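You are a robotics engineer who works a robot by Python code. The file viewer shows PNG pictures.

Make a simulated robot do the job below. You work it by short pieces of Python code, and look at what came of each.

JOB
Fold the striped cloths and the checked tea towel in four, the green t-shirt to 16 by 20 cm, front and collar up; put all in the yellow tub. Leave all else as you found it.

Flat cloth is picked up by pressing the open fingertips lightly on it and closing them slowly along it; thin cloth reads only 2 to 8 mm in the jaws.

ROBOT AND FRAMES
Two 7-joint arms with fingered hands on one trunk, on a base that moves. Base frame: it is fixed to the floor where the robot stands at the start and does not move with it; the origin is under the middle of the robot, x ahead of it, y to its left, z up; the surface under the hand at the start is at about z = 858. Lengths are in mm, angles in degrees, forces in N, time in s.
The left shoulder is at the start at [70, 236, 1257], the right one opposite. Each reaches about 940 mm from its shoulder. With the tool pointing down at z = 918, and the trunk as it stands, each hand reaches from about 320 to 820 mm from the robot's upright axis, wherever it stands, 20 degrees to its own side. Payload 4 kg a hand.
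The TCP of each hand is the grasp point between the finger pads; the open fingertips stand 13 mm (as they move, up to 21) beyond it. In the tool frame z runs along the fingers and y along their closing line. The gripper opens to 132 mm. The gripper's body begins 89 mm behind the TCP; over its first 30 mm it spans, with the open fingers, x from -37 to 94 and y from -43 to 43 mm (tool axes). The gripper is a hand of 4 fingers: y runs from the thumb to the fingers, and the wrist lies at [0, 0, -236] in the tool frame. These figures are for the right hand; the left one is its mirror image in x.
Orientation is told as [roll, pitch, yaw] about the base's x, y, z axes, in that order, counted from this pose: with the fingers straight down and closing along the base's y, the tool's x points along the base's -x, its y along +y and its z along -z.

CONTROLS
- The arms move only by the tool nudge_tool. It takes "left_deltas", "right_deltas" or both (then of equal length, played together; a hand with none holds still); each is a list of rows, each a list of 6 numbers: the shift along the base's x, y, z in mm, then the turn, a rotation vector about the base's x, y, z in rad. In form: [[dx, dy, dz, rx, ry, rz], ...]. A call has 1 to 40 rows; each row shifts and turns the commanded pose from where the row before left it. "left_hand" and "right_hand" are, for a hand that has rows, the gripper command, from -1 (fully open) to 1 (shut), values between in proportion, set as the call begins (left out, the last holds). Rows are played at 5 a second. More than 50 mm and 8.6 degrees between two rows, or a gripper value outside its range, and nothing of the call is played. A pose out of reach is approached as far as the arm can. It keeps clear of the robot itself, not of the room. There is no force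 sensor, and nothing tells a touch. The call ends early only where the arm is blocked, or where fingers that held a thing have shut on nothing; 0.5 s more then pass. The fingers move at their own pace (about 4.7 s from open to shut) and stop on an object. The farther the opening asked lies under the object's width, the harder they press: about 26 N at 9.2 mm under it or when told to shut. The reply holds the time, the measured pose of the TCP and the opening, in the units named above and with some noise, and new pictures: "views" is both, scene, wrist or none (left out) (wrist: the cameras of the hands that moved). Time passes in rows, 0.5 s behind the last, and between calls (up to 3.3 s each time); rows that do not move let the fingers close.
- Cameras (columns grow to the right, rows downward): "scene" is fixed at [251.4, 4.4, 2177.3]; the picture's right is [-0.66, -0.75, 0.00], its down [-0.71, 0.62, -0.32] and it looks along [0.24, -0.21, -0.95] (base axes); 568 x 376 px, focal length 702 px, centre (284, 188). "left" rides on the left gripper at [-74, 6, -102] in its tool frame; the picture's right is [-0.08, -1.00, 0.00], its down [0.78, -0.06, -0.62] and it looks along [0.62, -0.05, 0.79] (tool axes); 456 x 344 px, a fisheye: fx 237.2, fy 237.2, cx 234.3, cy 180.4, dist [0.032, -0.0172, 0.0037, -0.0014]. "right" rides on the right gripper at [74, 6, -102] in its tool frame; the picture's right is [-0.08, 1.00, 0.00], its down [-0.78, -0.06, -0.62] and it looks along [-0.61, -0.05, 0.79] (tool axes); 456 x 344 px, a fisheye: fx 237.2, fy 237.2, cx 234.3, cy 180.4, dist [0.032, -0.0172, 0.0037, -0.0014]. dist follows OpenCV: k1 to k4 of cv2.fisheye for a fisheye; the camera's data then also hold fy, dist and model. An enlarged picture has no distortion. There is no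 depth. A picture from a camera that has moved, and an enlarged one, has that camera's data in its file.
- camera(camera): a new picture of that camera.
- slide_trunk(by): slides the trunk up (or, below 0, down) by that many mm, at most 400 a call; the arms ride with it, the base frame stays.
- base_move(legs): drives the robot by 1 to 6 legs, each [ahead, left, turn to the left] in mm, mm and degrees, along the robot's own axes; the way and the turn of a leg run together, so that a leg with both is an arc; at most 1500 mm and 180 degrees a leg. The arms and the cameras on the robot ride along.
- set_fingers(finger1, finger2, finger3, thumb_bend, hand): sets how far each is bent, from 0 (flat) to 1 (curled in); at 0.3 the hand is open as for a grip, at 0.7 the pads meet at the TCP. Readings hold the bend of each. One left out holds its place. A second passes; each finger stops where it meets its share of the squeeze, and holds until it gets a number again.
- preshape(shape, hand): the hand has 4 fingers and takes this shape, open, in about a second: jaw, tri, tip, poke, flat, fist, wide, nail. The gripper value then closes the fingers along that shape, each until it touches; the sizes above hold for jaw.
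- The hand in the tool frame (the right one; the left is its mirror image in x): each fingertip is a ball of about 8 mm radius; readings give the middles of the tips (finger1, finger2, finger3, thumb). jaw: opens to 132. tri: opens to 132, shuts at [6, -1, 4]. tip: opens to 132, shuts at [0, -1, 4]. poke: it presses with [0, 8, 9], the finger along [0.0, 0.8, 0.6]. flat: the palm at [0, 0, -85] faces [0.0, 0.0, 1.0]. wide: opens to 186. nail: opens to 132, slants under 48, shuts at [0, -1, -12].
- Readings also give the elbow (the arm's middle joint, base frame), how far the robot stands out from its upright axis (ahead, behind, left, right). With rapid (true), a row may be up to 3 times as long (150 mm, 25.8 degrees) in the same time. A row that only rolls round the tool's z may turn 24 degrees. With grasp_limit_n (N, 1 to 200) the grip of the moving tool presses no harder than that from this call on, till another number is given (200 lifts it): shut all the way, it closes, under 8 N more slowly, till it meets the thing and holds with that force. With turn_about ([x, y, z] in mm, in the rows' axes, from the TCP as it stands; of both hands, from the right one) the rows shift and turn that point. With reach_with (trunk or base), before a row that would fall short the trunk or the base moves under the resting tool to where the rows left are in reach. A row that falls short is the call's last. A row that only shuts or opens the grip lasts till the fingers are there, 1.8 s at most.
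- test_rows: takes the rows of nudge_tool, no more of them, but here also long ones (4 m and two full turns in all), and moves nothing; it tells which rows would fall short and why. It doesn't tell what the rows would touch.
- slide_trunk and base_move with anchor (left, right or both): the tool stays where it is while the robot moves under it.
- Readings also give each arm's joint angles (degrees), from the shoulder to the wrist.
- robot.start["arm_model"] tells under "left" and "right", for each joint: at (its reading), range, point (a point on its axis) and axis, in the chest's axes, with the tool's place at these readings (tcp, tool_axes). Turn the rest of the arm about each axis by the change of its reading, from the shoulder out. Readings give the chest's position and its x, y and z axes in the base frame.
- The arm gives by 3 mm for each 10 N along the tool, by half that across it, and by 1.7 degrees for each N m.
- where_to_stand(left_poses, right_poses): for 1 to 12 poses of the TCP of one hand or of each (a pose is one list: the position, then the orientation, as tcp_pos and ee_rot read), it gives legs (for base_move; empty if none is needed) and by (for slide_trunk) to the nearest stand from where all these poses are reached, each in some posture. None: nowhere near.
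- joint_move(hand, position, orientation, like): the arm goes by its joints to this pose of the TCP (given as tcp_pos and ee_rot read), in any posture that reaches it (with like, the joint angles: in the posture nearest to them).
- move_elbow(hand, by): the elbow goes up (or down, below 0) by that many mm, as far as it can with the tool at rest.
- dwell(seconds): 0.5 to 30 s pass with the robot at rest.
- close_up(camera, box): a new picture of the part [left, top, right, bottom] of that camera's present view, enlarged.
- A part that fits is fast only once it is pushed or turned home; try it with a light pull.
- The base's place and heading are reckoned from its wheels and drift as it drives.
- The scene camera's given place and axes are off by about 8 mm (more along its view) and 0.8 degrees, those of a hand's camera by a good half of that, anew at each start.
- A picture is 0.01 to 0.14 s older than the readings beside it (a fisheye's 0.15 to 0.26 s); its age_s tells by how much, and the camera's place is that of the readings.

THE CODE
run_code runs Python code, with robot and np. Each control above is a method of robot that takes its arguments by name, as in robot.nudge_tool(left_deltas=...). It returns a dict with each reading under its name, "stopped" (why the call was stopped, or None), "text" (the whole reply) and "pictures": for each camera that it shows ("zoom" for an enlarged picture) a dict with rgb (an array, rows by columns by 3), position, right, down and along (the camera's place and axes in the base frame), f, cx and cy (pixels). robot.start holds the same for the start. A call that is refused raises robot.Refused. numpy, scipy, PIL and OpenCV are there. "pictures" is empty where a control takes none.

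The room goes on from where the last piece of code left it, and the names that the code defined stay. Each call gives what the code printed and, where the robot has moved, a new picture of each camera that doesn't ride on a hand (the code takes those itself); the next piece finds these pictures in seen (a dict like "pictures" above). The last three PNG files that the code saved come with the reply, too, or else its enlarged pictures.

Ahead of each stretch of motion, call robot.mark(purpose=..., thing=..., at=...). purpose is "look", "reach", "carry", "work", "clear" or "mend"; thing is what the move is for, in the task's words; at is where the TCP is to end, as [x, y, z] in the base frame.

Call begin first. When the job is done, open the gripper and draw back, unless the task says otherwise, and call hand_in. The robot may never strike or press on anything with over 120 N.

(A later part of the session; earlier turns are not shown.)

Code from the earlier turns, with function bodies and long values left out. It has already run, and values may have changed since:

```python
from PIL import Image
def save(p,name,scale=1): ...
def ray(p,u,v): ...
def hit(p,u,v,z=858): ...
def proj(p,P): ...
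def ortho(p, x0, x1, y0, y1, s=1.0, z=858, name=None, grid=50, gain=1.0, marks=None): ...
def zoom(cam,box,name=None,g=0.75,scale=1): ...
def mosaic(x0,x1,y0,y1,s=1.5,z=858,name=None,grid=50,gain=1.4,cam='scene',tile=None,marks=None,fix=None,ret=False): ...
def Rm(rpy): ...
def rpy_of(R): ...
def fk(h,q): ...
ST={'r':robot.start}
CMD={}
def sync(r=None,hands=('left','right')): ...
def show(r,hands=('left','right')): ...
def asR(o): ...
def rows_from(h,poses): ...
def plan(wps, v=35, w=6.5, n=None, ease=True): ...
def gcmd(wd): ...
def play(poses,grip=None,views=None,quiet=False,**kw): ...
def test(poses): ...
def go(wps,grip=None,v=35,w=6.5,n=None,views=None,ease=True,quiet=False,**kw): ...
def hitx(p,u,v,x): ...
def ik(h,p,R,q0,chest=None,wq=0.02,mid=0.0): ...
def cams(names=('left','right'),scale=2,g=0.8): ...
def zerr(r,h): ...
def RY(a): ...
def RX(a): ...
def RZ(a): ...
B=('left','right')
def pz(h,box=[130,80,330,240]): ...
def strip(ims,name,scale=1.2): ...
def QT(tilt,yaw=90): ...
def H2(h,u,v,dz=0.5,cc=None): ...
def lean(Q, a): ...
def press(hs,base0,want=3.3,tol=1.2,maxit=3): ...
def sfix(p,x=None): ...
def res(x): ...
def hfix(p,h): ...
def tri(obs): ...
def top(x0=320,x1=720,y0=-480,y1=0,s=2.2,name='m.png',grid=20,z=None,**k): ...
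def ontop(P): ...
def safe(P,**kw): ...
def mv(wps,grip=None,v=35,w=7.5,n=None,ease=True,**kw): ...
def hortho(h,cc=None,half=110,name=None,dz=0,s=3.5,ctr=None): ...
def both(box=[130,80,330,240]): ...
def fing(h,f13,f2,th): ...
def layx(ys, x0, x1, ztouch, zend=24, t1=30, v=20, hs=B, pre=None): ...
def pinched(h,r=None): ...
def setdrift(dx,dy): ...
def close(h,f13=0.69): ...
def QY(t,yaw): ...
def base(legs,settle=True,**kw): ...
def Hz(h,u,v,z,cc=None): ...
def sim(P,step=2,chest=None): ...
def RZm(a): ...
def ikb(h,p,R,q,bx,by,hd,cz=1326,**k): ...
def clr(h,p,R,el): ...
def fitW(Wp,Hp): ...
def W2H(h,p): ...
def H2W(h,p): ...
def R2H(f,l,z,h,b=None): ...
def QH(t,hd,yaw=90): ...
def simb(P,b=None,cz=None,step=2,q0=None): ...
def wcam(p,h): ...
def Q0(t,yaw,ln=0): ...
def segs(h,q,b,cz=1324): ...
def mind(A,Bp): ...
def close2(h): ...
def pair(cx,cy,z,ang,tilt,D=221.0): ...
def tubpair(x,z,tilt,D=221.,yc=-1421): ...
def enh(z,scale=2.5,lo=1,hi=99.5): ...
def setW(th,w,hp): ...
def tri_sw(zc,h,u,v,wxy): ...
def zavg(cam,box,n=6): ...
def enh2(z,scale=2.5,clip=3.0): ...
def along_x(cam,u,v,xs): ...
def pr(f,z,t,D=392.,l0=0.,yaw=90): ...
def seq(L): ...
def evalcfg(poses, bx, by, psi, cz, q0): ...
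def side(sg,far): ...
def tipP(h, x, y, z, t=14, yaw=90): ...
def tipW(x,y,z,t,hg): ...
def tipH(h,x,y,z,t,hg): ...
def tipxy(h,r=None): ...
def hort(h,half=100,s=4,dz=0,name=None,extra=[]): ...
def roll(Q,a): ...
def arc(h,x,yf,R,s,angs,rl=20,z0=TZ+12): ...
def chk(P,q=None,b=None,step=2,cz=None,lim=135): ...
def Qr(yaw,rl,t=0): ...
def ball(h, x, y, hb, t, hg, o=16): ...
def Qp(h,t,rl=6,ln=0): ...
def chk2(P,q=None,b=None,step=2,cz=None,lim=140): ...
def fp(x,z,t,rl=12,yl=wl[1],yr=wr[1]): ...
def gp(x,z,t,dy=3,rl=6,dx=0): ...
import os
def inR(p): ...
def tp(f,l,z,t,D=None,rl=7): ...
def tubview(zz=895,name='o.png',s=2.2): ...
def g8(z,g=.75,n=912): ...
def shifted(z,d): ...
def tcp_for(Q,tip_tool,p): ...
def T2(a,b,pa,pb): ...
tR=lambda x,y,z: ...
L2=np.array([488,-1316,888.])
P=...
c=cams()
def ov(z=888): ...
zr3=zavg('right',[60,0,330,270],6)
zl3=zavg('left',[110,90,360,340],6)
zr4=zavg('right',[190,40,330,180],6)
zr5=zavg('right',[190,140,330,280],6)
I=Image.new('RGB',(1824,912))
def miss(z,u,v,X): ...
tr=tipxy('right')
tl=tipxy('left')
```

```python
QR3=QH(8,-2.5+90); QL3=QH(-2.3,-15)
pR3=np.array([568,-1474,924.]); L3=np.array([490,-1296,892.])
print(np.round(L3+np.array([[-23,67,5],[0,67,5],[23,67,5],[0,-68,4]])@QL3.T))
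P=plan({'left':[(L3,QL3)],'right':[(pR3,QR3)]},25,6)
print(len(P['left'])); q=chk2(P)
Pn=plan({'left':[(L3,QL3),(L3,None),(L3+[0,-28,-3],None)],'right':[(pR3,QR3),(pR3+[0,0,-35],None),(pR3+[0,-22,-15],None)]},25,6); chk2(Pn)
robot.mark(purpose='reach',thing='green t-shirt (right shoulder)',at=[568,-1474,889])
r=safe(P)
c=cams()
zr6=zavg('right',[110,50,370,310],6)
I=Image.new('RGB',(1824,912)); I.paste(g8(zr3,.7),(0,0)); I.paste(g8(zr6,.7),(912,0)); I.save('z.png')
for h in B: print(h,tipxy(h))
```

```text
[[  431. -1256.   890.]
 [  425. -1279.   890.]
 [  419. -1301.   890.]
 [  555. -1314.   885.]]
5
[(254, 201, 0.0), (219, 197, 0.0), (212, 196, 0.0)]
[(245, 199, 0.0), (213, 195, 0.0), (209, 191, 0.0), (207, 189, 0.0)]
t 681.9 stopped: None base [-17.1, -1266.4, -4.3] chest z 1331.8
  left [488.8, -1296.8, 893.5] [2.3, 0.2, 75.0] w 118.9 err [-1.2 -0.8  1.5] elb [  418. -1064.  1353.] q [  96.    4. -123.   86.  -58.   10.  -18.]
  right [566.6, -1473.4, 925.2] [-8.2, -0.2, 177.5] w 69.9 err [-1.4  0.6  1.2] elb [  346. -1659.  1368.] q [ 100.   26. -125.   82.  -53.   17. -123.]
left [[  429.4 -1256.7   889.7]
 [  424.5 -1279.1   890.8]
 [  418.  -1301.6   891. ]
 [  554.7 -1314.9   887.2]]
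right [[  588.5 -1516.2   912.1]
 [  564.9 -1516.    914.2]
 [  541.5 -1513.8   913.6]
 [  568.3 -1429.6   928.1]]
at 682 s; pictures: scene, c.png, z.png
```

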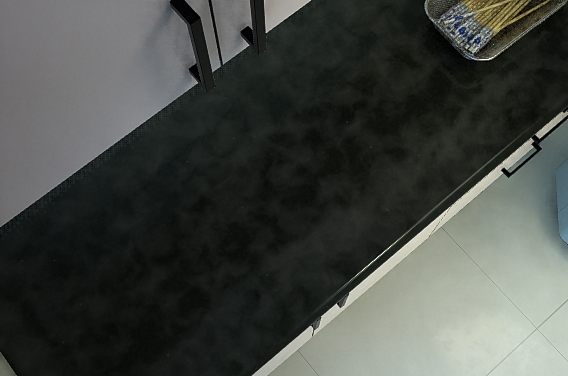

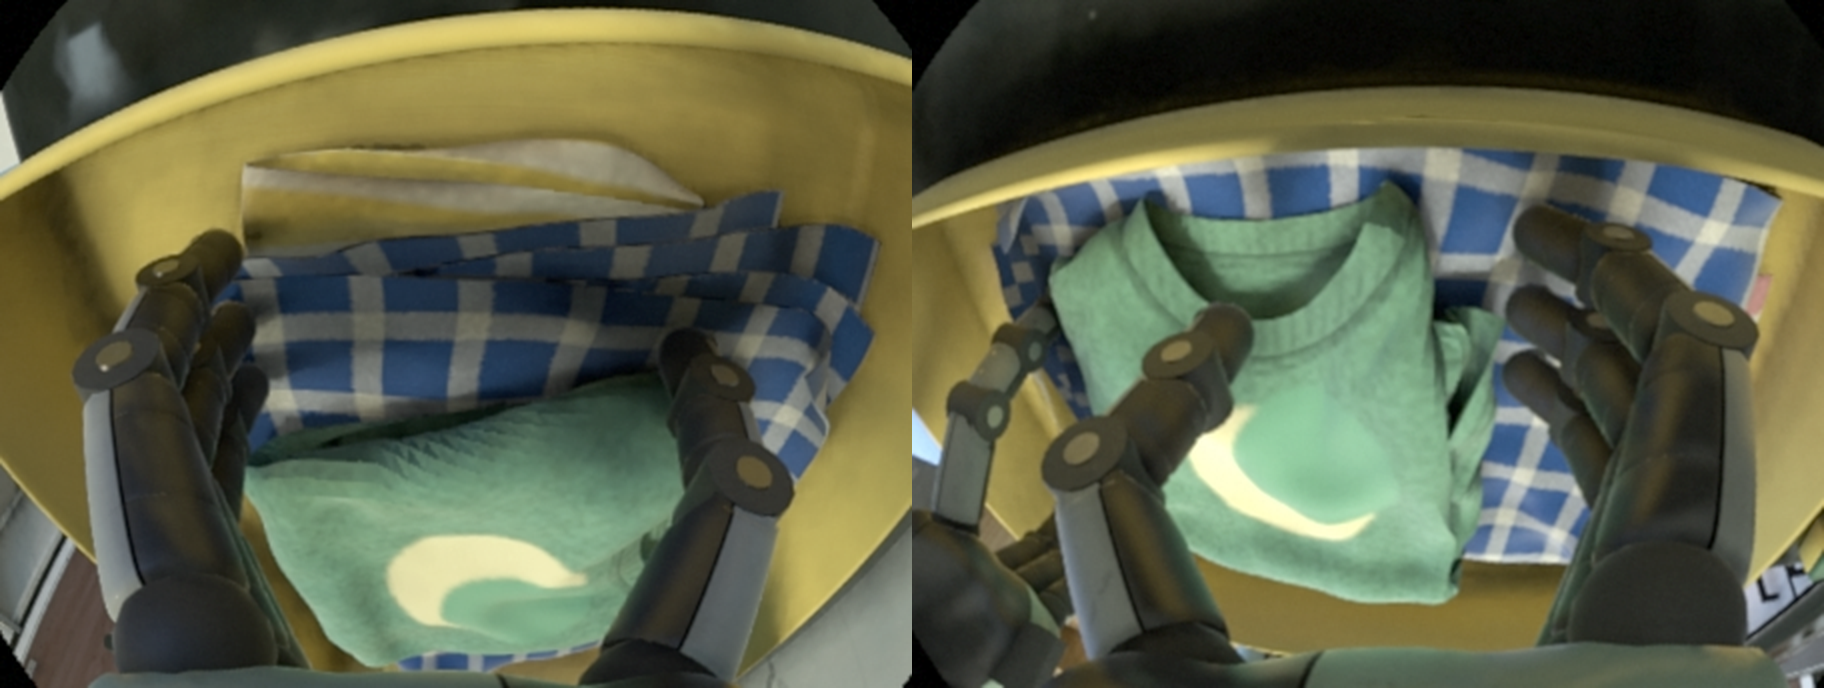

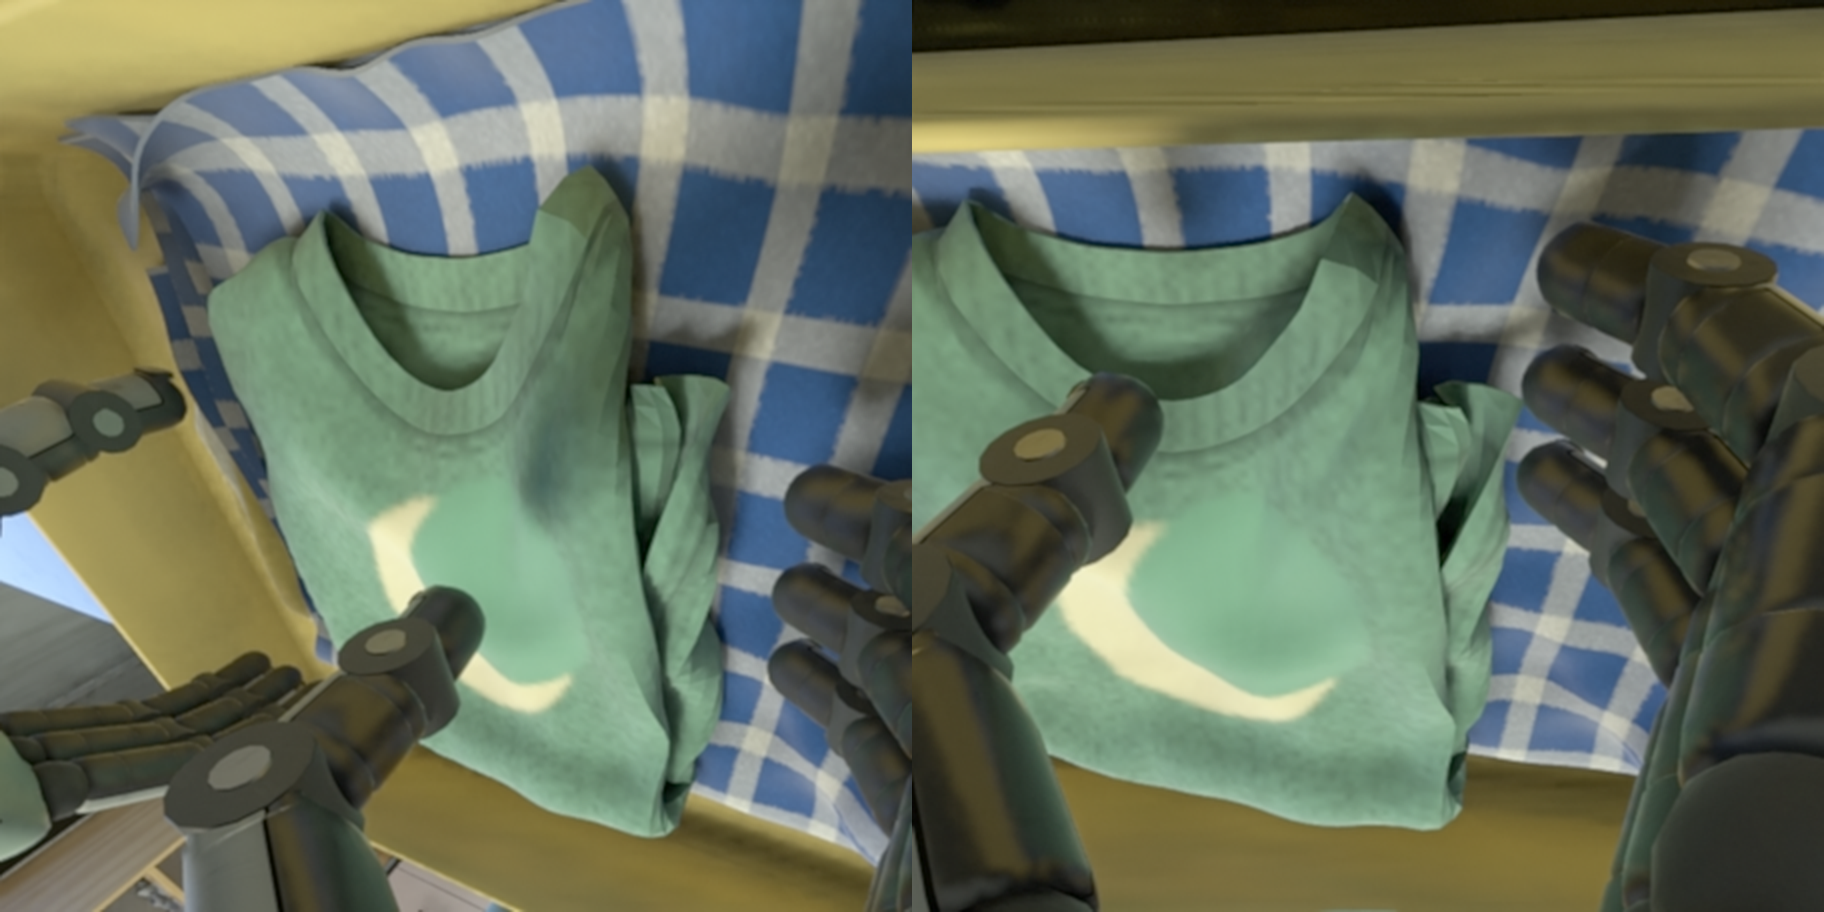

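```python
for n,pa,pb in [('necktip',(590,168),(1352,193)),('rib a',(541,209),(1323,259)),('rib b',(586,233),(1374,282)),('L necktip',(326,210),(973,201)),('hem out',(728,385),(1521,402)),('hem in',(656,378),(1437,387)),('roll in',(631,386),(1422,403)),('moon far',(433,497),(1165,524)),('moon near',(570,677),(1336,680)),('cleft',(647,575),(1441,568)),('waistR',(660,835),(1440,828)),('topR',(668,740),(1453,722)),('2D',(757,335),(1522,345)),('1E',(662,145),(1437,193)),('4C',(797,583),(1565,545)),('6C',(757,735),(1532,690))]:
    print(n,T2(zr3,zr6,pa,pb))
print('rim',[np.round(hit(zr6,(u-912)/2,v/2,947)) for u,v in [(950,148),(1400,140),(1800,130),(1400,30)]])
```

```text
necktip (array([  598.1, -1472.8,   881.8]), [0.3, 0.3])
rib a (array([  591.3, -1468.7,   899.6]), [0.5, 0.5])
rib b (array([  585.8, -1478.5,   899. ]), [0.8, 0.8])
L necktip (array([  602.5, -1382.1,   879.8]), [0.2, 0.2])
hem out (array([  553.7, -1508.9,   895.2]), [1.0, 1.0])
hem in (array([  555.5, -1489.5,   891.6]), [0.4, 0.4])
roll in (array([  555.5, -1486.1,   898.8]), [0.0, 0.0])
moon far (array([  528.5, -1419.9,   911.4]), [0.1, 0.1])
moon near (array([  464.5, -1456.4,   912.1]), [0.1, 0.1])
cleft (array([  506.8, -1488.6,   905.1]), [0.8, 0.8])
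waistR (array([  393.9, -1486.7,   920.3]), [2.1, 2.1])
topR (array([  441.6, -1491.1,   909.8]), [0.3, 0.3])
2D (array([  560.7, -1510.7,   880.2]), [2.1, 2.1])
1E (array([  598.3, -1491.4,   884.8]), [1.2, 1.2])
4C (array([  493. , -1525.3,   879.9]), [1.7, 1.7])
6C (array([  433.4, -1517.6,   890.6]), [1.2, 1.2])
rim [array([  626., -1435.,   947.]), array([  622., -1489.,   947.]), array([  620., -1529.,   947.]), array([  632., -1490.,   947.])]
at 682 s; pictures: none, as the robot has not moved
```

```python
QR4=QH(3,-2.5+90); pR4=np.array([570,-1476,896.5])
P=plan({'left':[(L3+[0,-4,-3],QL3)],'right':[(pR4,QR4)]},10,3)
print(len(P['left'])); chk2(P); r=safe(P)
print(tipxy('right'))
r=robot.set_fingers(finger2=0.73,thumb_bend=0.74,hand='right'); ST['r']=r
print(r['stopped'],r['right_bend'],pinched('right'),tipxy('right'),zerr(r,'right'))
c=cams()
```

```text
5
[(204, 195, 0.0), (190, 193, 0.0), (187, 193, 0.0)]
t 683.7 stopped: None base [-17.0, -1266.4, -4.3] chest z 1331.0
  left [489.0, -1301.1, 890.2] [2.3, 0.2, 75.0] w 118.9 err [-1.  -1.1  1.2] elb [  418. -1069.  1350.] q [  96.    4. -123.   86.  -58.   10.  -18.]
  right [569.0, -1475.0, 897.3] [-3.4, -0.1, 177.5] w 69.9 err [-1.   1.   0.8] elb [  357. -1640.  1345.] q [  95.   22. -124.   78.  -57.   13. -124.]
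[[  590.9 -1518.7   887.8]
 [  567.3 -1518.4   889.9]
 [  543.9 -1516.2   889.2]
 [  570.7 -1431.1   896.5]]
None [0.48, 0.68, 0.48, 0.71] 18.025260053602555 [[  590.8 -1519.1   887.7]
 [  568.5 -1487.4   892.1]
 [  543.8 -1516.6   889.1]
 [  568.9 -1469.7   895.2]] 0.7000000000000455
at 685 s; pictures: scene, c.png
```

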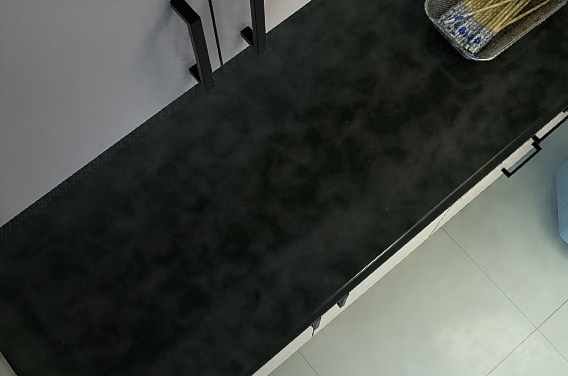

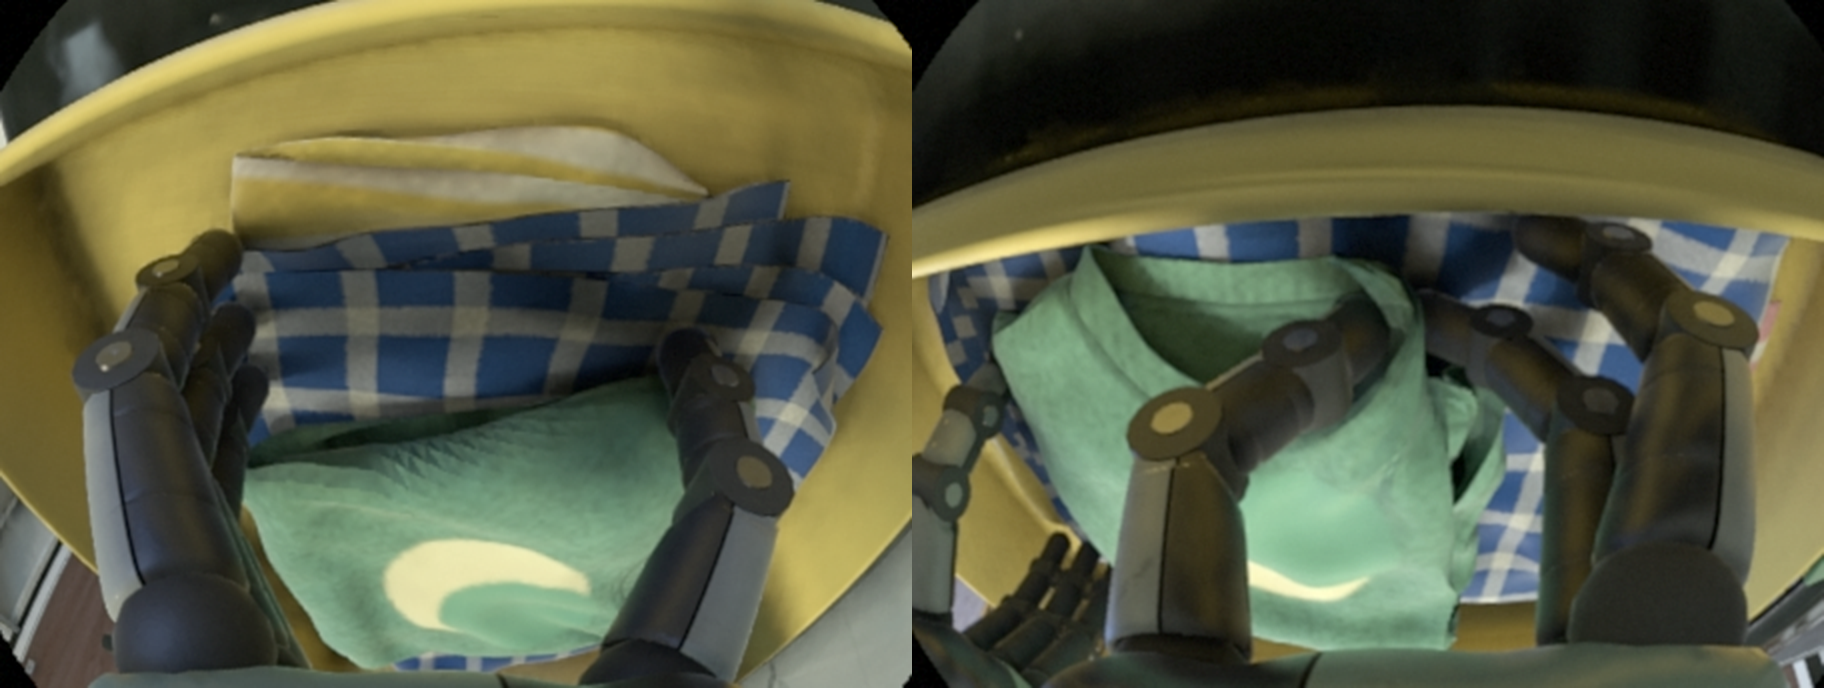

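```python
L4=L3+[0,-4,-3]
P=plan({'left':[(L4+[0,-8,0],None),(L4+[0,-25,0],None)],'right':[(pR4+[-2,-2,26],None),(pR4+[-3,-20,28],None)]},9,3)
print(len(P['left'])); chk2(P)
robot.mark(purpose='work',thing='green t-shirt (lay the top half over the hem half)',at=[567,-1496,908])
r=safe(P)
c=cams()
for h in B: print(h,tipxy(h))
zr7=zavg('right',[180,100,340,260],6); zl7=zavg('left',[110,130,360,340],6)
I=Image.new('RGB',(1824,912)); I.paste(g8(zl7,.7),(0,0)); I.paste(g8(zr7,.7),(912,0)); I.save('z.png')
```

```text
7
[(188, 193, 0.0), (185, 190, 0.0), (185, 190, 0.0), (186, 190, 0.0)]
t 687.1 stopped: None base [-17.0, -1266.4, -4.3] chest z 1331.0
  left [488.7, -1325.5, 890.0] [2.3, 0.2, 75.1] w 118.9 err [-1.3 -0.5  1. ] elb [  415. -1091.  1345.] q [  95.    0. -122.   82.  -59.   11.  -18.]
  right [565.7, -1495.3, 924.9] [-3.5, -0.1, 177.5] w 40.1 err [-1.3  0.7  0.4] elb [  347. -1659.  1364.] q [  99.   26. -124.   81.  -59.   14. -125.]
left [[  429.2 -1285.5   886.2]
 [  424.4 -1307.9   887.3]
 [  417.9 -1330.5   887.5]
 [  554.6 -1343.5   883.7]]
right [[  587.6 -1539.    915.3]
 [  565.1 -1506.3   919.8]
 [  540.6 -1536.5   916.7]
 [  565.5 -1487.8   924.6]]
at 687 s; pictures: scene, c.png, z.png
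```

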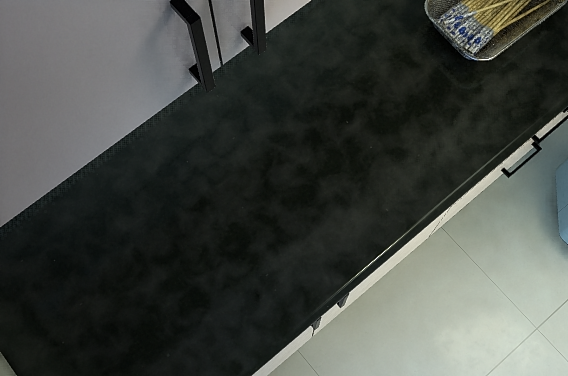

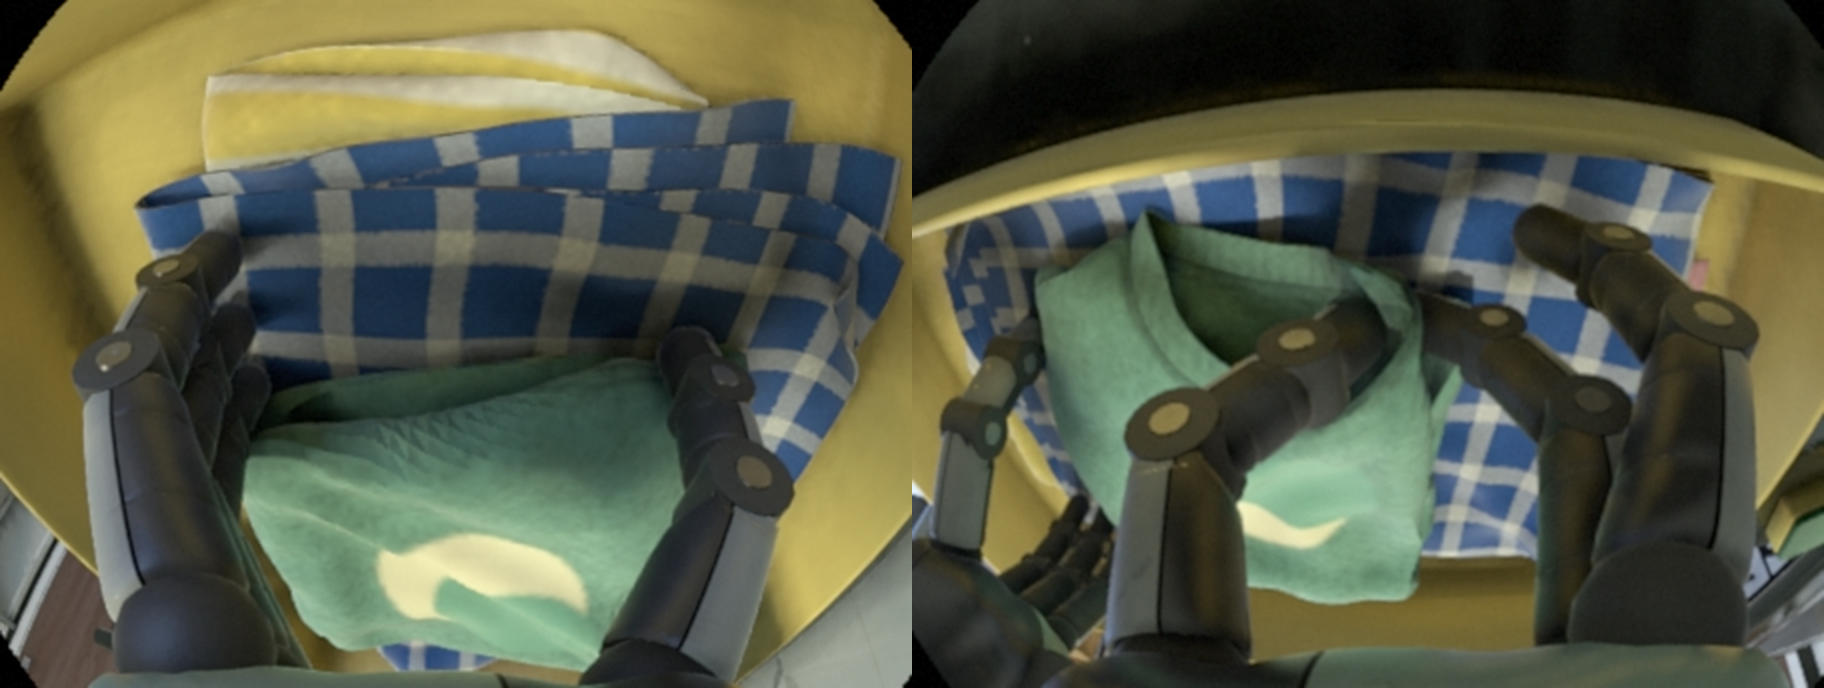

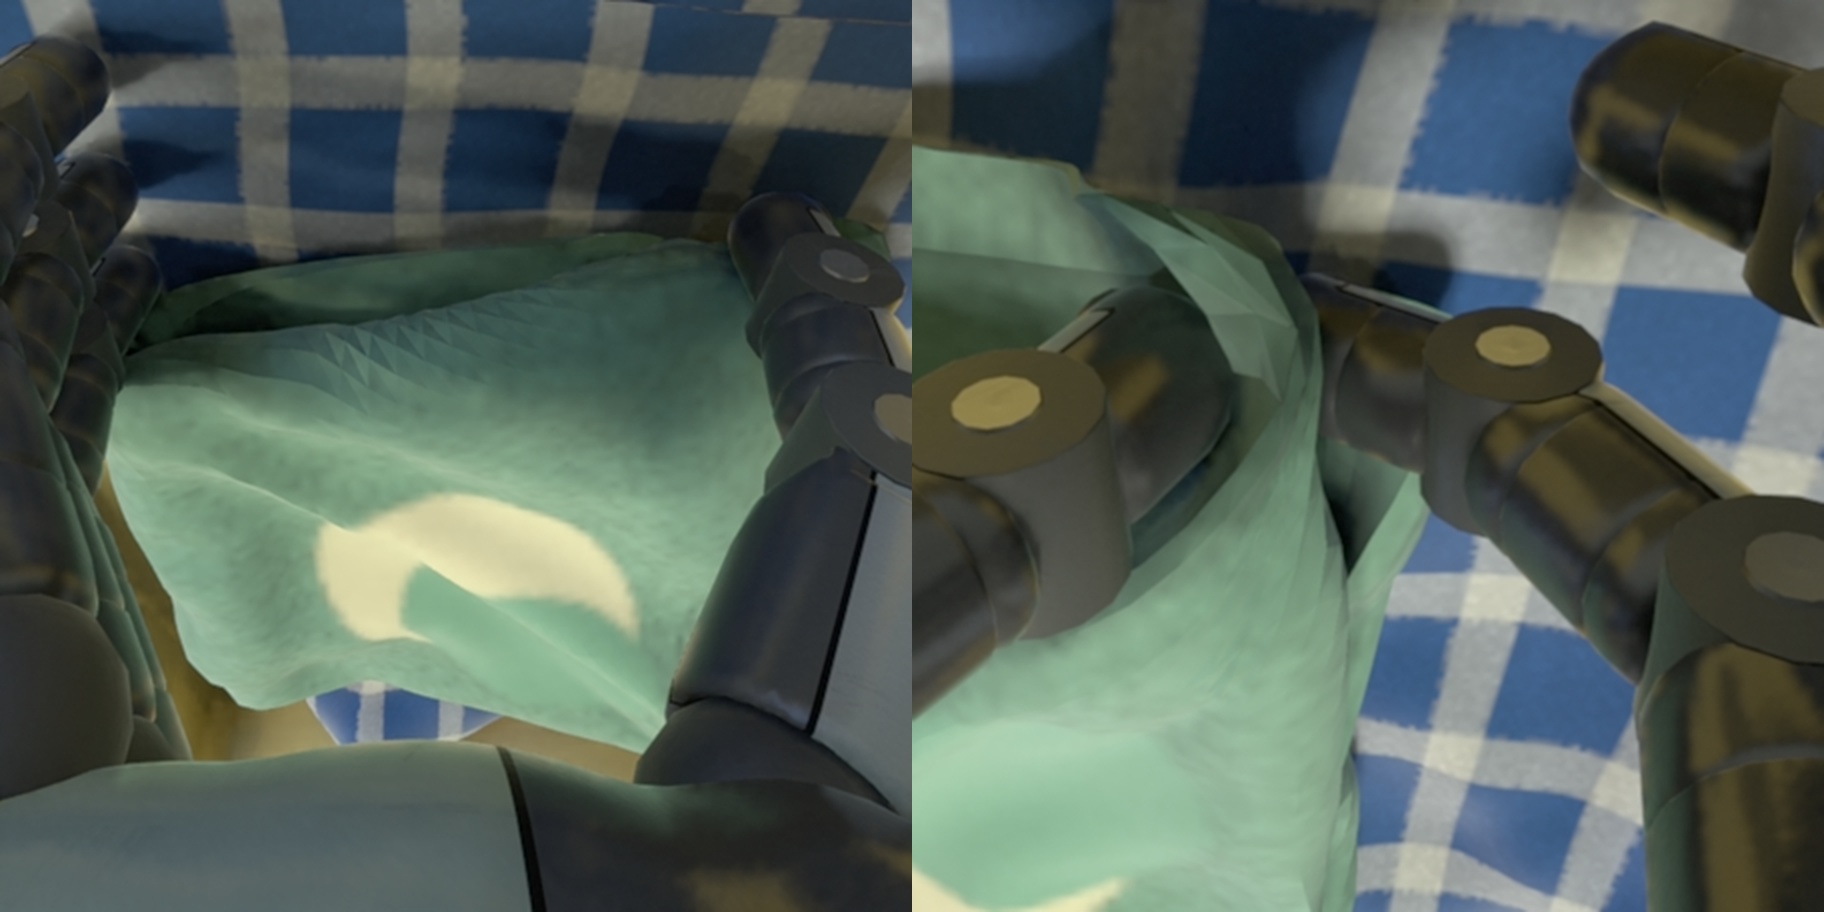

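```python
for p in [(1428,500),(1400,560),(1375,650),(1355,720),(1358,800),(1355,900)]: print(p,np.round(hit(zr7,(p[0]-912)/2,p[1]/2,890)),np.round(hit(zr7,(p[0]-912)/2,p[1]/2,900)))
for p in [(165,295),(250,270),(400,250),(550,235),(640,232),(720,240),(880,235)]: print(p,np.round(hit(zl7,p[0]/2,p[1]/2,878)),np.round(hit(zl7,p[0]/2,p[1]/2,886)))
ov(885)
```

```text
(1428, 500) [  522. -1519.   890.] [  531. -1519.   900.]
(1400, 560) [  511. -1515.   890.] [  520. -1515.   900.]
(1375, 650) [  491. -1511.   890.] [  502. -1511.   900.]
(1355, 720) [  474. -1506.   890.] [  486. -1507.   900.]
(1358, 800) [  452. -1506.   890.] [  466. -1506.   900.]
(1355, 900) [  420. -1504.   890.] [  436. -1504.   900.]
(165, 295) [  414. -1345.   878.] [  421. -1338.   886.]
(250, 270) [  438. -1341.   878.] [  443. -1334.   886.]
(400, 250) [  473. -1340.   878.] [  476. -1334.   886.]
(550, 235) [  506. -1341.   878.] [  506. -1335.   886.]
(640, 232) [  525. -1343.   878.] [  524. -1337.   886.]
(720, 240) [  542. -1348.   878.] [  539. -1341.   886.]
(880, 235) [  574. -1352.   878.] [  569. -1345.   886.]
at 687 s; pictures: o.png
```

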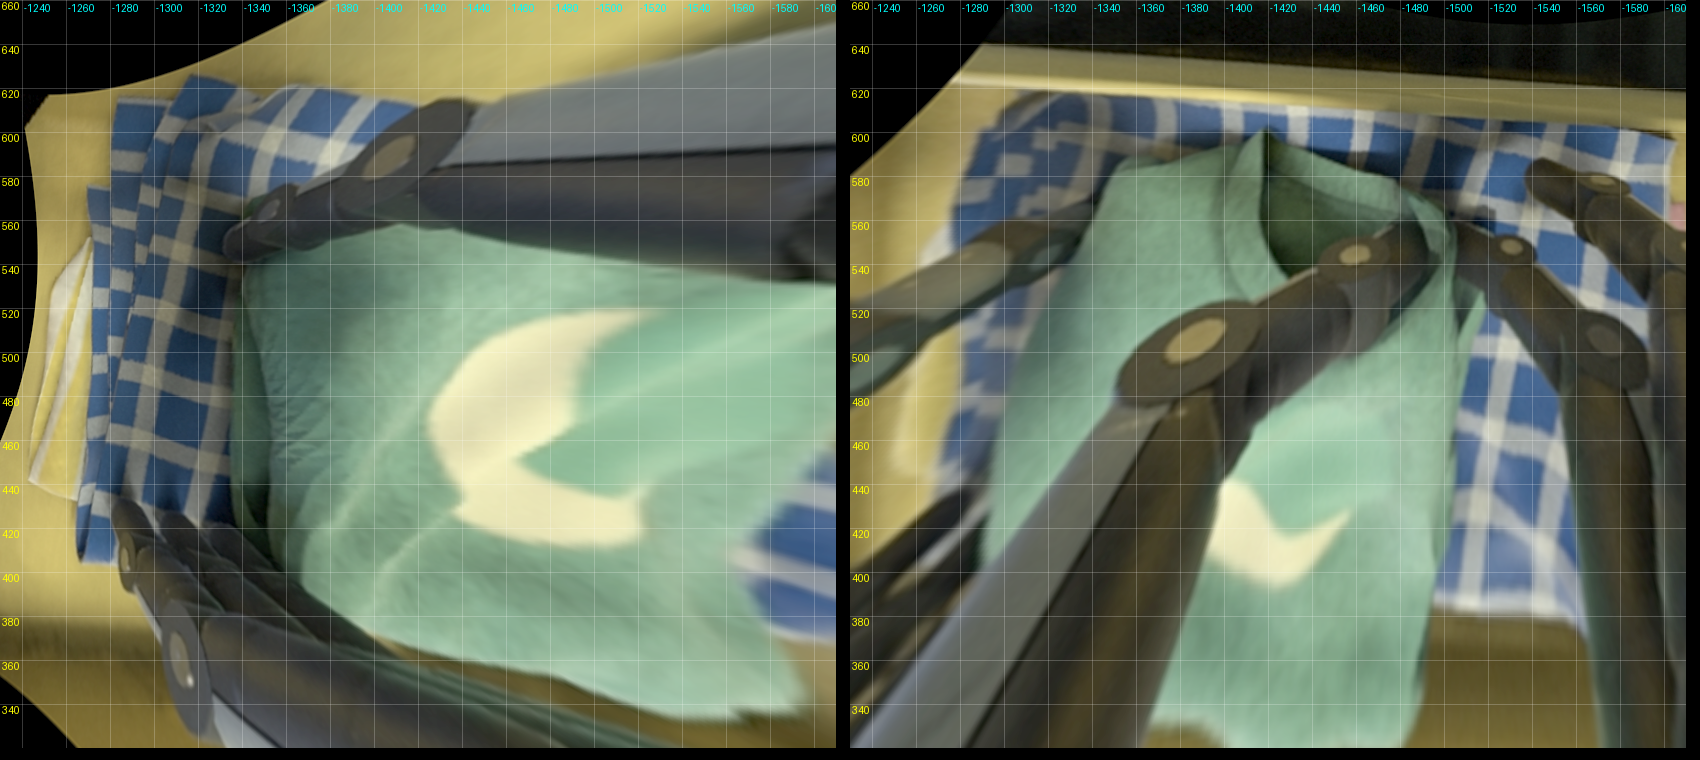

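```python
p=CMD['right'][0].copy()
r=mv({'right':[(p+[2,-1,-17],None)]},v=8,quiet=True)
p=CMD['right'][0].copy()
QR5=QH(25,-5+90)
tR5=lambda x,y,z: tcp_for(QR5,[0,43,5],[x,y,z])
robot.mark(purpose='reach',thing='green t-shirt (hem end)',at=[float(v) for v in tR5(524,-1550,903)])
Pm=plan({'right':[(p+[0,-2,24],None),(tR5(524,-1550,903),QR5)]},14,4.5)
P={'right':[(p,CMD['right'][1])]*3+Pm['right']}
print(len(P['right'])); chk2(P)
r=safe(P,grip={'right':69})
c=cams(); ov(886)
for h in B: print(h,tipxy(h))
zr8=zavg('right',[170,30,370,270],6); g8(zr8,.7).save('z.png')
```

```text
12
[(192, 194, 0.0), (193, 195, 0.0), (202, 200, 0.0), (229, 200, 0.0), (253, 198, 0.0), (269, 198, 0.0)]
t 692.1 stopped: None base [-17.0, -1266.4, -4.3] chest z 1331.0
  right [525.8, -1513.8, 926.5] [-25.0, -0.3, 174.9] w 68.7 err [-1.4 -0.5  0.8] elb [  275. -1759.  1337.] q [  95.   46. -119.   91.  -46.   20. -131.]
left [[  429.2 -1285.8   886.4]
 [  424.3 -1308.2   887.5]
 [  417.8 -1330.7   887.7]
 [  554.5 -1344.    883.9]]
right [[  545.2 -1550.7   904.5]
 [  522.4 -1549.7   905.4]
 [  500.3 -1547.1   904. ]
 [  529.5 -1472.2   942.8]]
at 692 s; pictures: scene, c.png, o.png, z.png
```

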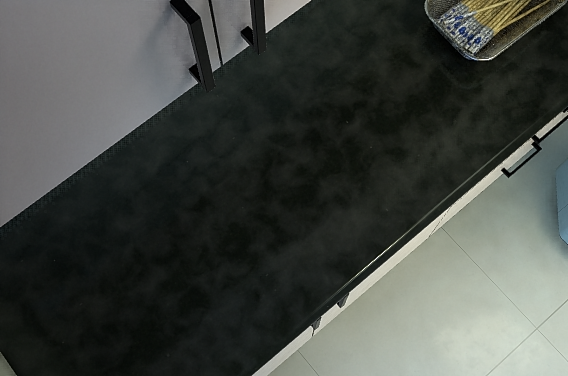

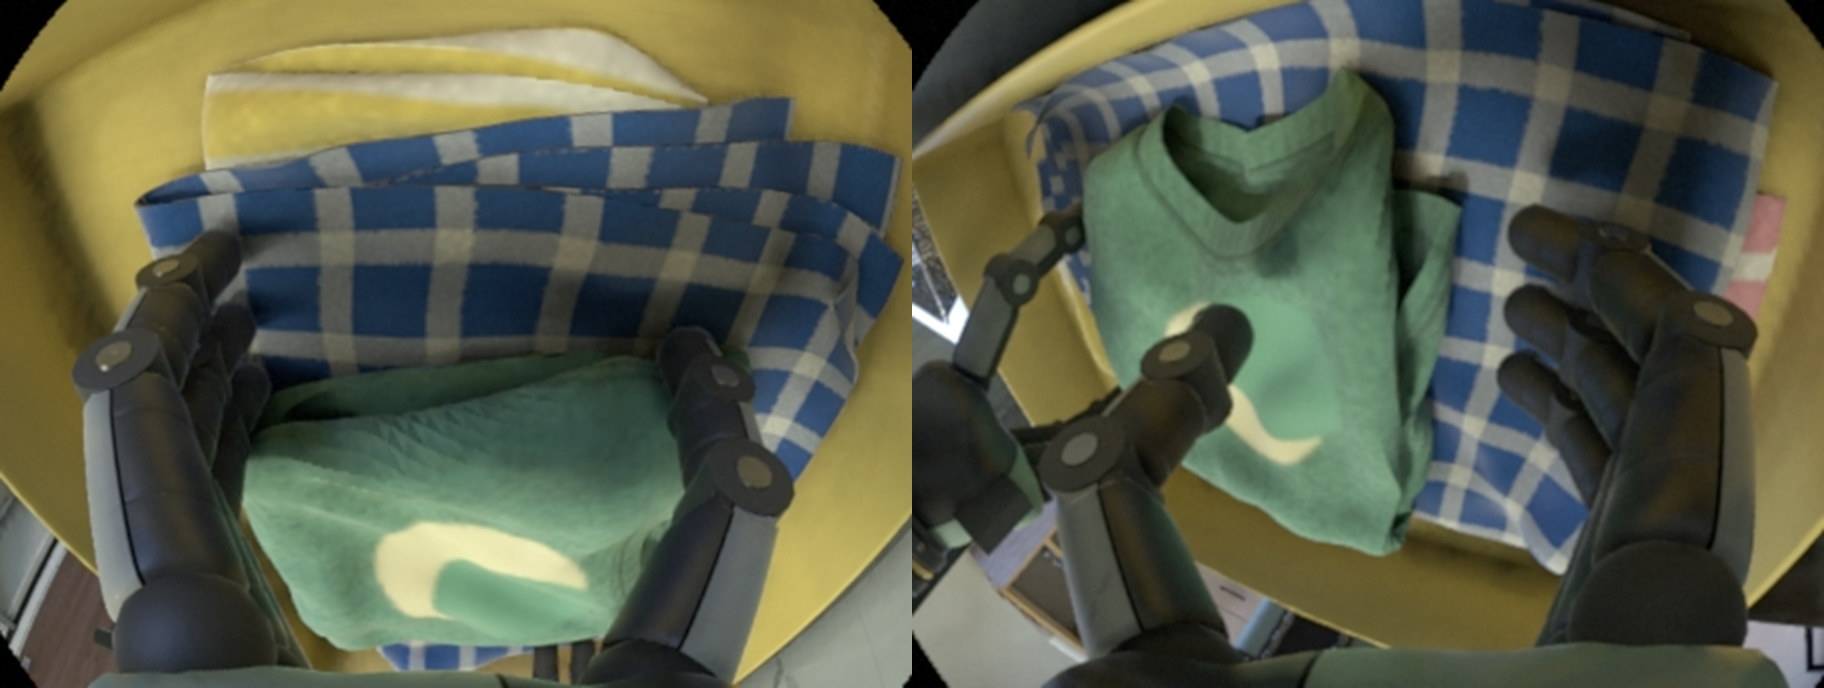

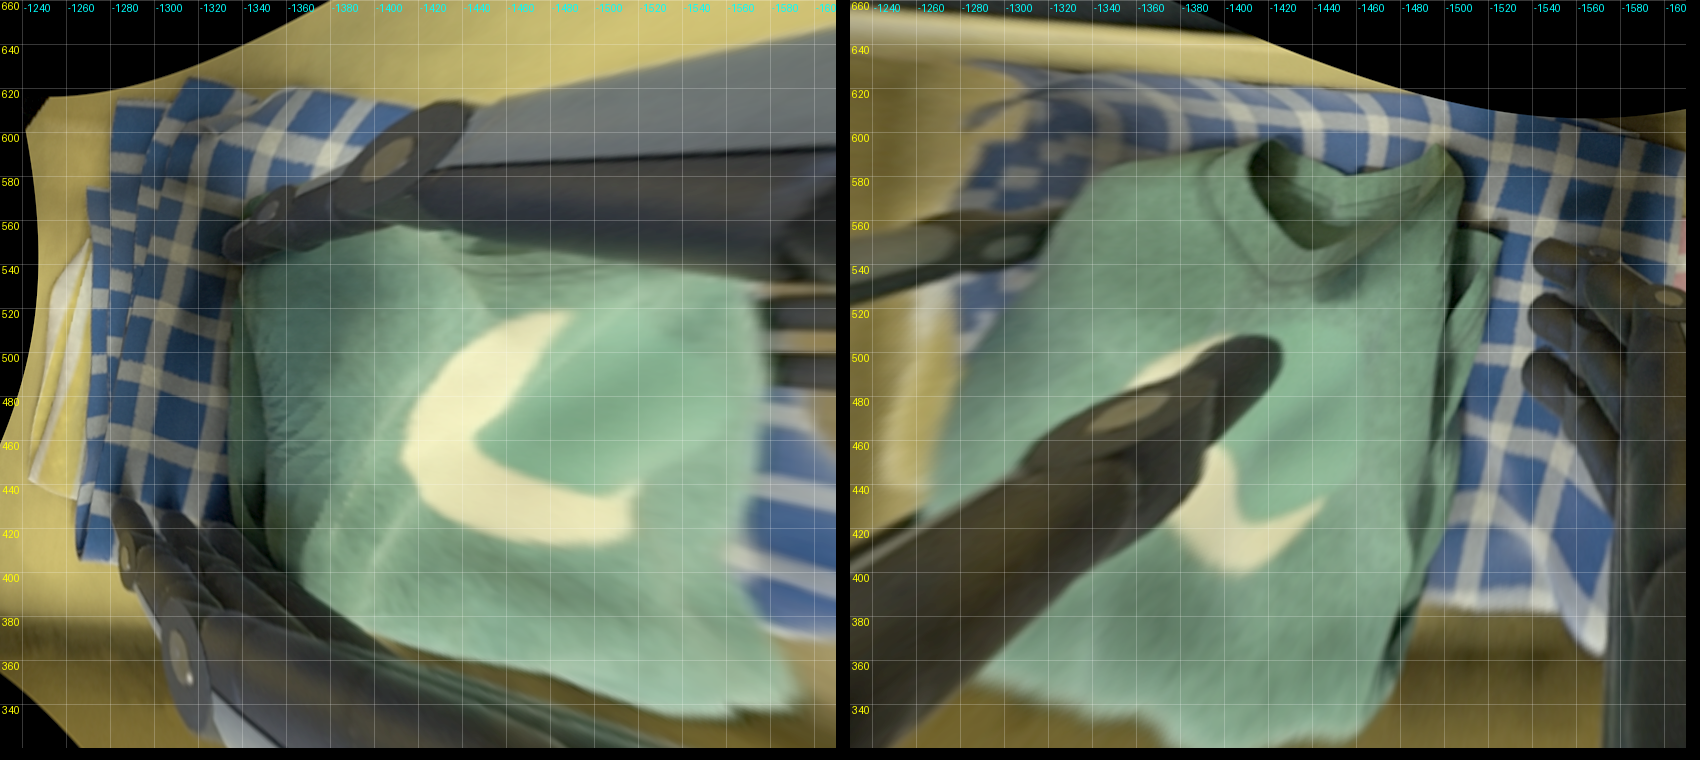

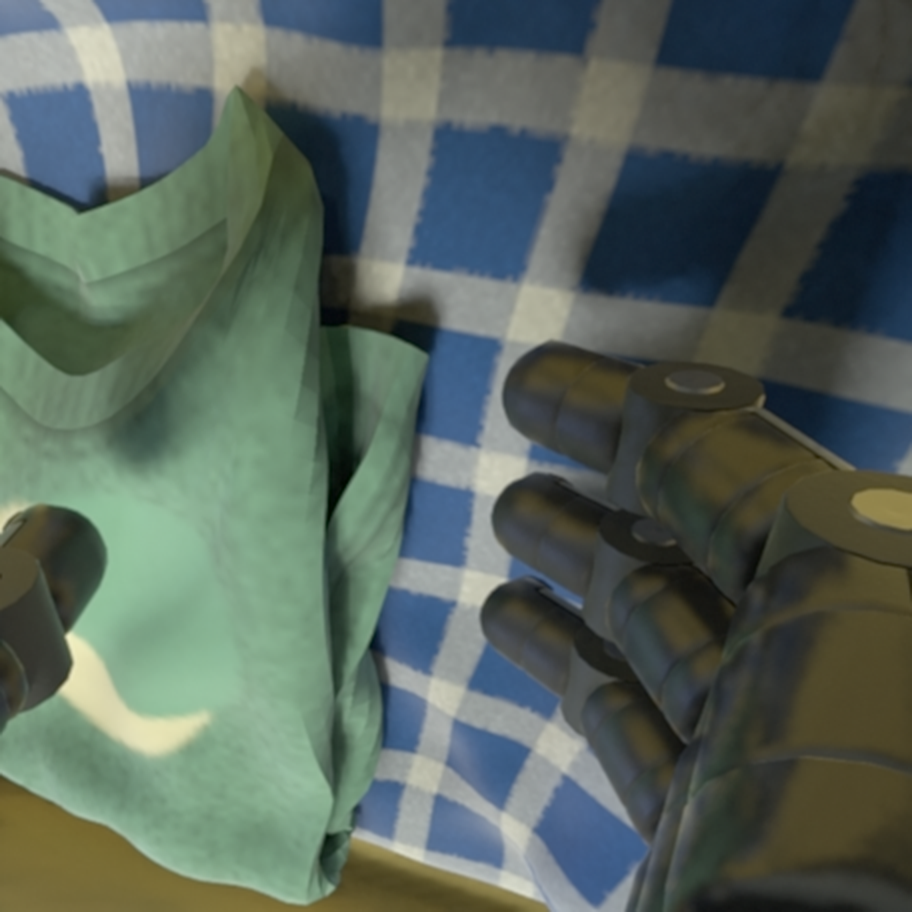

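```python
QR6=QH(31,-3+90)
tR6=lambda x,y,z: tcp_for(QR6,[0,43,5],[x,y,z])
P=plan({'right':[(tR6(526,-1537,895),QR6),(tR6(526,-1515,892.5),None),(tR6(526,-1494,890.5),None)]},8,3)
print(len(P['right'])); chk2(P)
robot.mark(purpose='work',thing='green t-shirt (tuck the hem end under)',at=[float(v) for v in tR6(526,-1494,890.5)])
r=safe(P)
c=cams()
for h in B: print(h,tipxy(h),zerr(r,h))
zr9=zavg('right',[190,40,370,260],6); g8(zr9,.6).save('z.png')
```

```text
10
[(274, 194, 0.0), (271, 183, 0.0), (257, 169, 0.0), (243, 155, 0.0), (234, 147, 0.0)]
t 694.6 stopped: None base [-17.0, -1266.4, -4.3] chest z 1331.0
  right [526.3, -1459.8, 918.0] [-31.0, -0.3, 176.9] w 68.9 err [-1.5 -0.   1.1] elb [  287. -1747.  1318.] q [  90.   44. -116.   91.  -41.   21. -130.]
left [[  429.3 -1285.7   886.3]
 [  424.4 -1308.1   887.4]
 [  417.9 -1330.6   887.6]
 [  554.6 -1343.9   883.8]] 1.1000000000000227
right [[  547.1 -1493.5   892.5]
 [  524.3 -1493.4   893.2]
 [  502.1 -1491.4   891.9]
 [  528.5 -1420.    938.5]] 1.0675262753570678
at 695 s; pictures: scene, c.png, z.png
```

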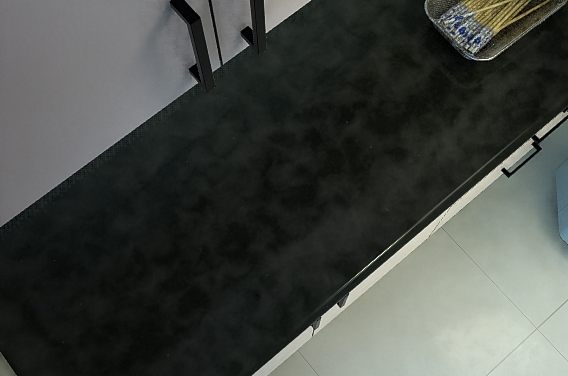

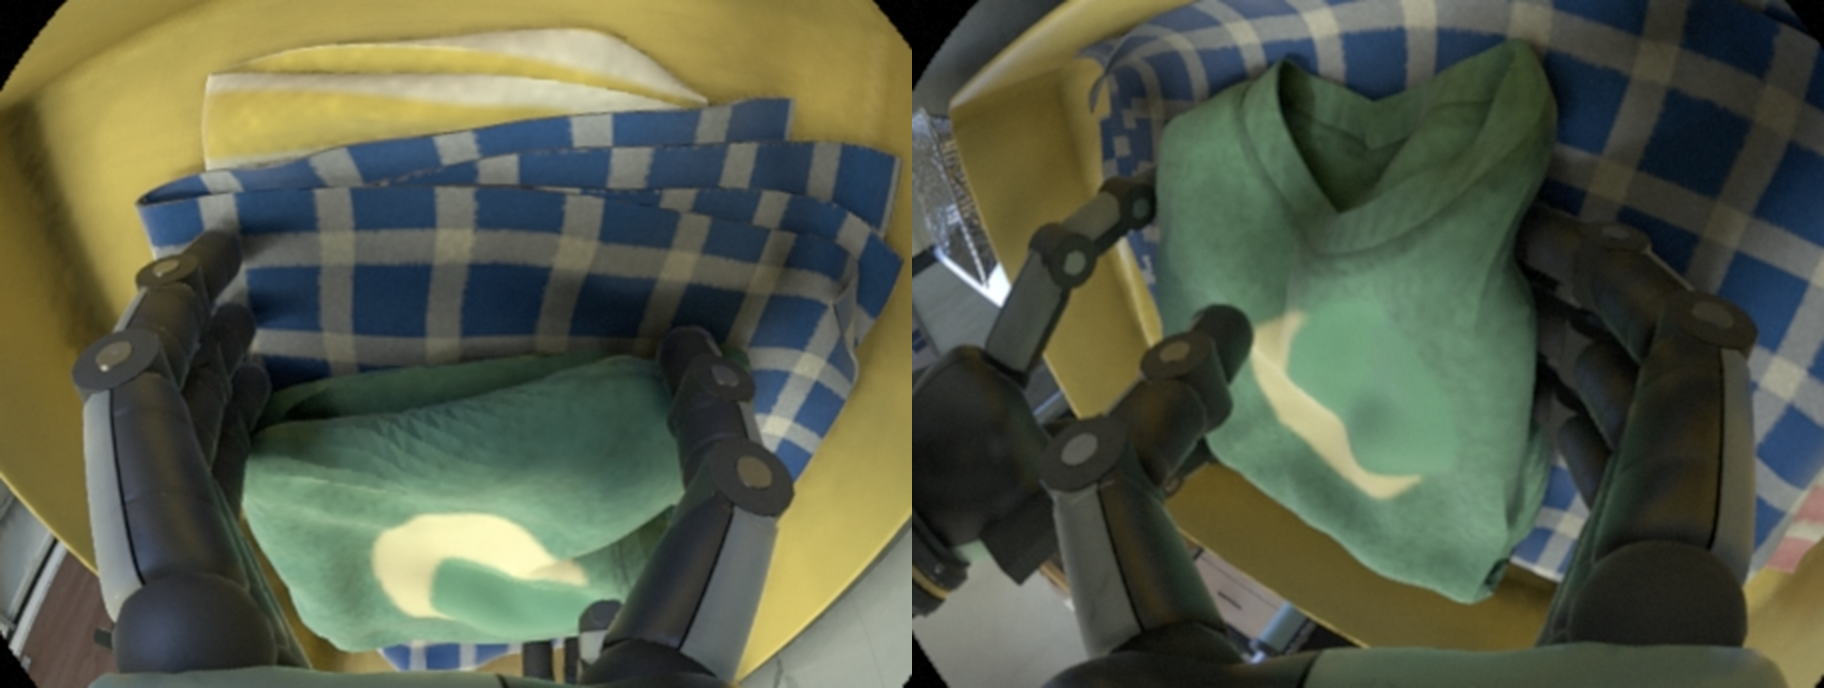

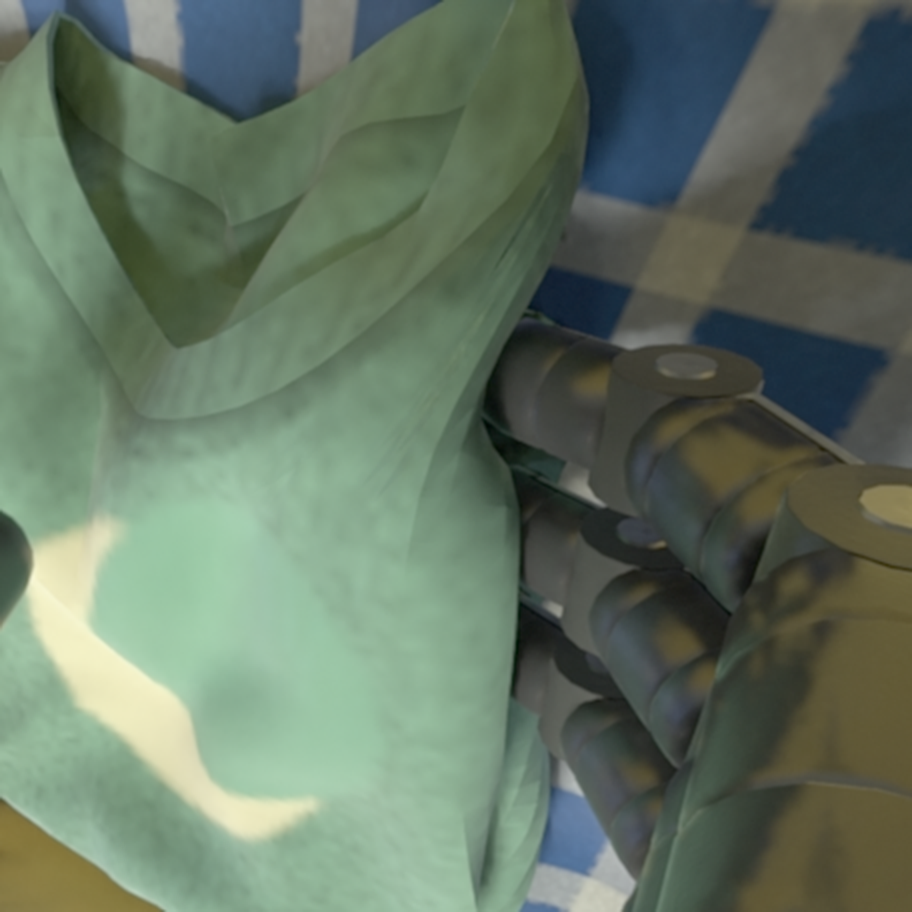

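```python
pl=CMD['left'][0].copy()
robot.mark(purpose='clear',thing='green t-shirt',at=[float(v) for v in tR6(520,-1545,945)])
P=plan({'left':[(pl+[0,2,0],None),(pl+[0,14,3],None),(pl+[0,22,55],None)],'right':[(tR6(526,-1501,898),None),(tR6(525,-1522,910),None),(tR6(520,-1545,945),None)]},10,3)
print(len(P['left'])); chk2(P)
r=safe(P)
c=cams(); ov(886)
zr10=zavg('right',[70,10,320,260],6); zl10=zavg('left',[110,80,360,330],6)
I=Image.new('RGB',(1824,912)); I.paste(g8(zl10,.7),(0,0)); I.paste(g8(zr10,.7),(912,0)); I.save('z.png')
```

```text
11
[(238, 154, 0.0), (264, 180, 0.0), (280, 196, 0.0), (292, 207, 0.0), (299, 211, 0.0), (300, 211, 0.0)]
t 697.4 stopped: None base [-17.0, -1266.4, -4.3] chest z 1332.0
  left [488.4, -1304.2, 944.9] [2.3, 0.1, 75.0] w 118.9 err [-1.6 -1.2  0.9] elb [  414. -1062.  1389.] q [ 102.    5. -121.   90.  -61.   14.  -16.]
  right [520.4, -1511.3, 972.5] [-31.1, -0.3, 176.9] w 68.9 err [-1.4 -0.5  1.1] elb [  256. -1776.  1352.] q [  98.   51. -118.   94.  -46.   26. -133.]
at 697 s; pictures: scene, c.png, o.png, z.png
```

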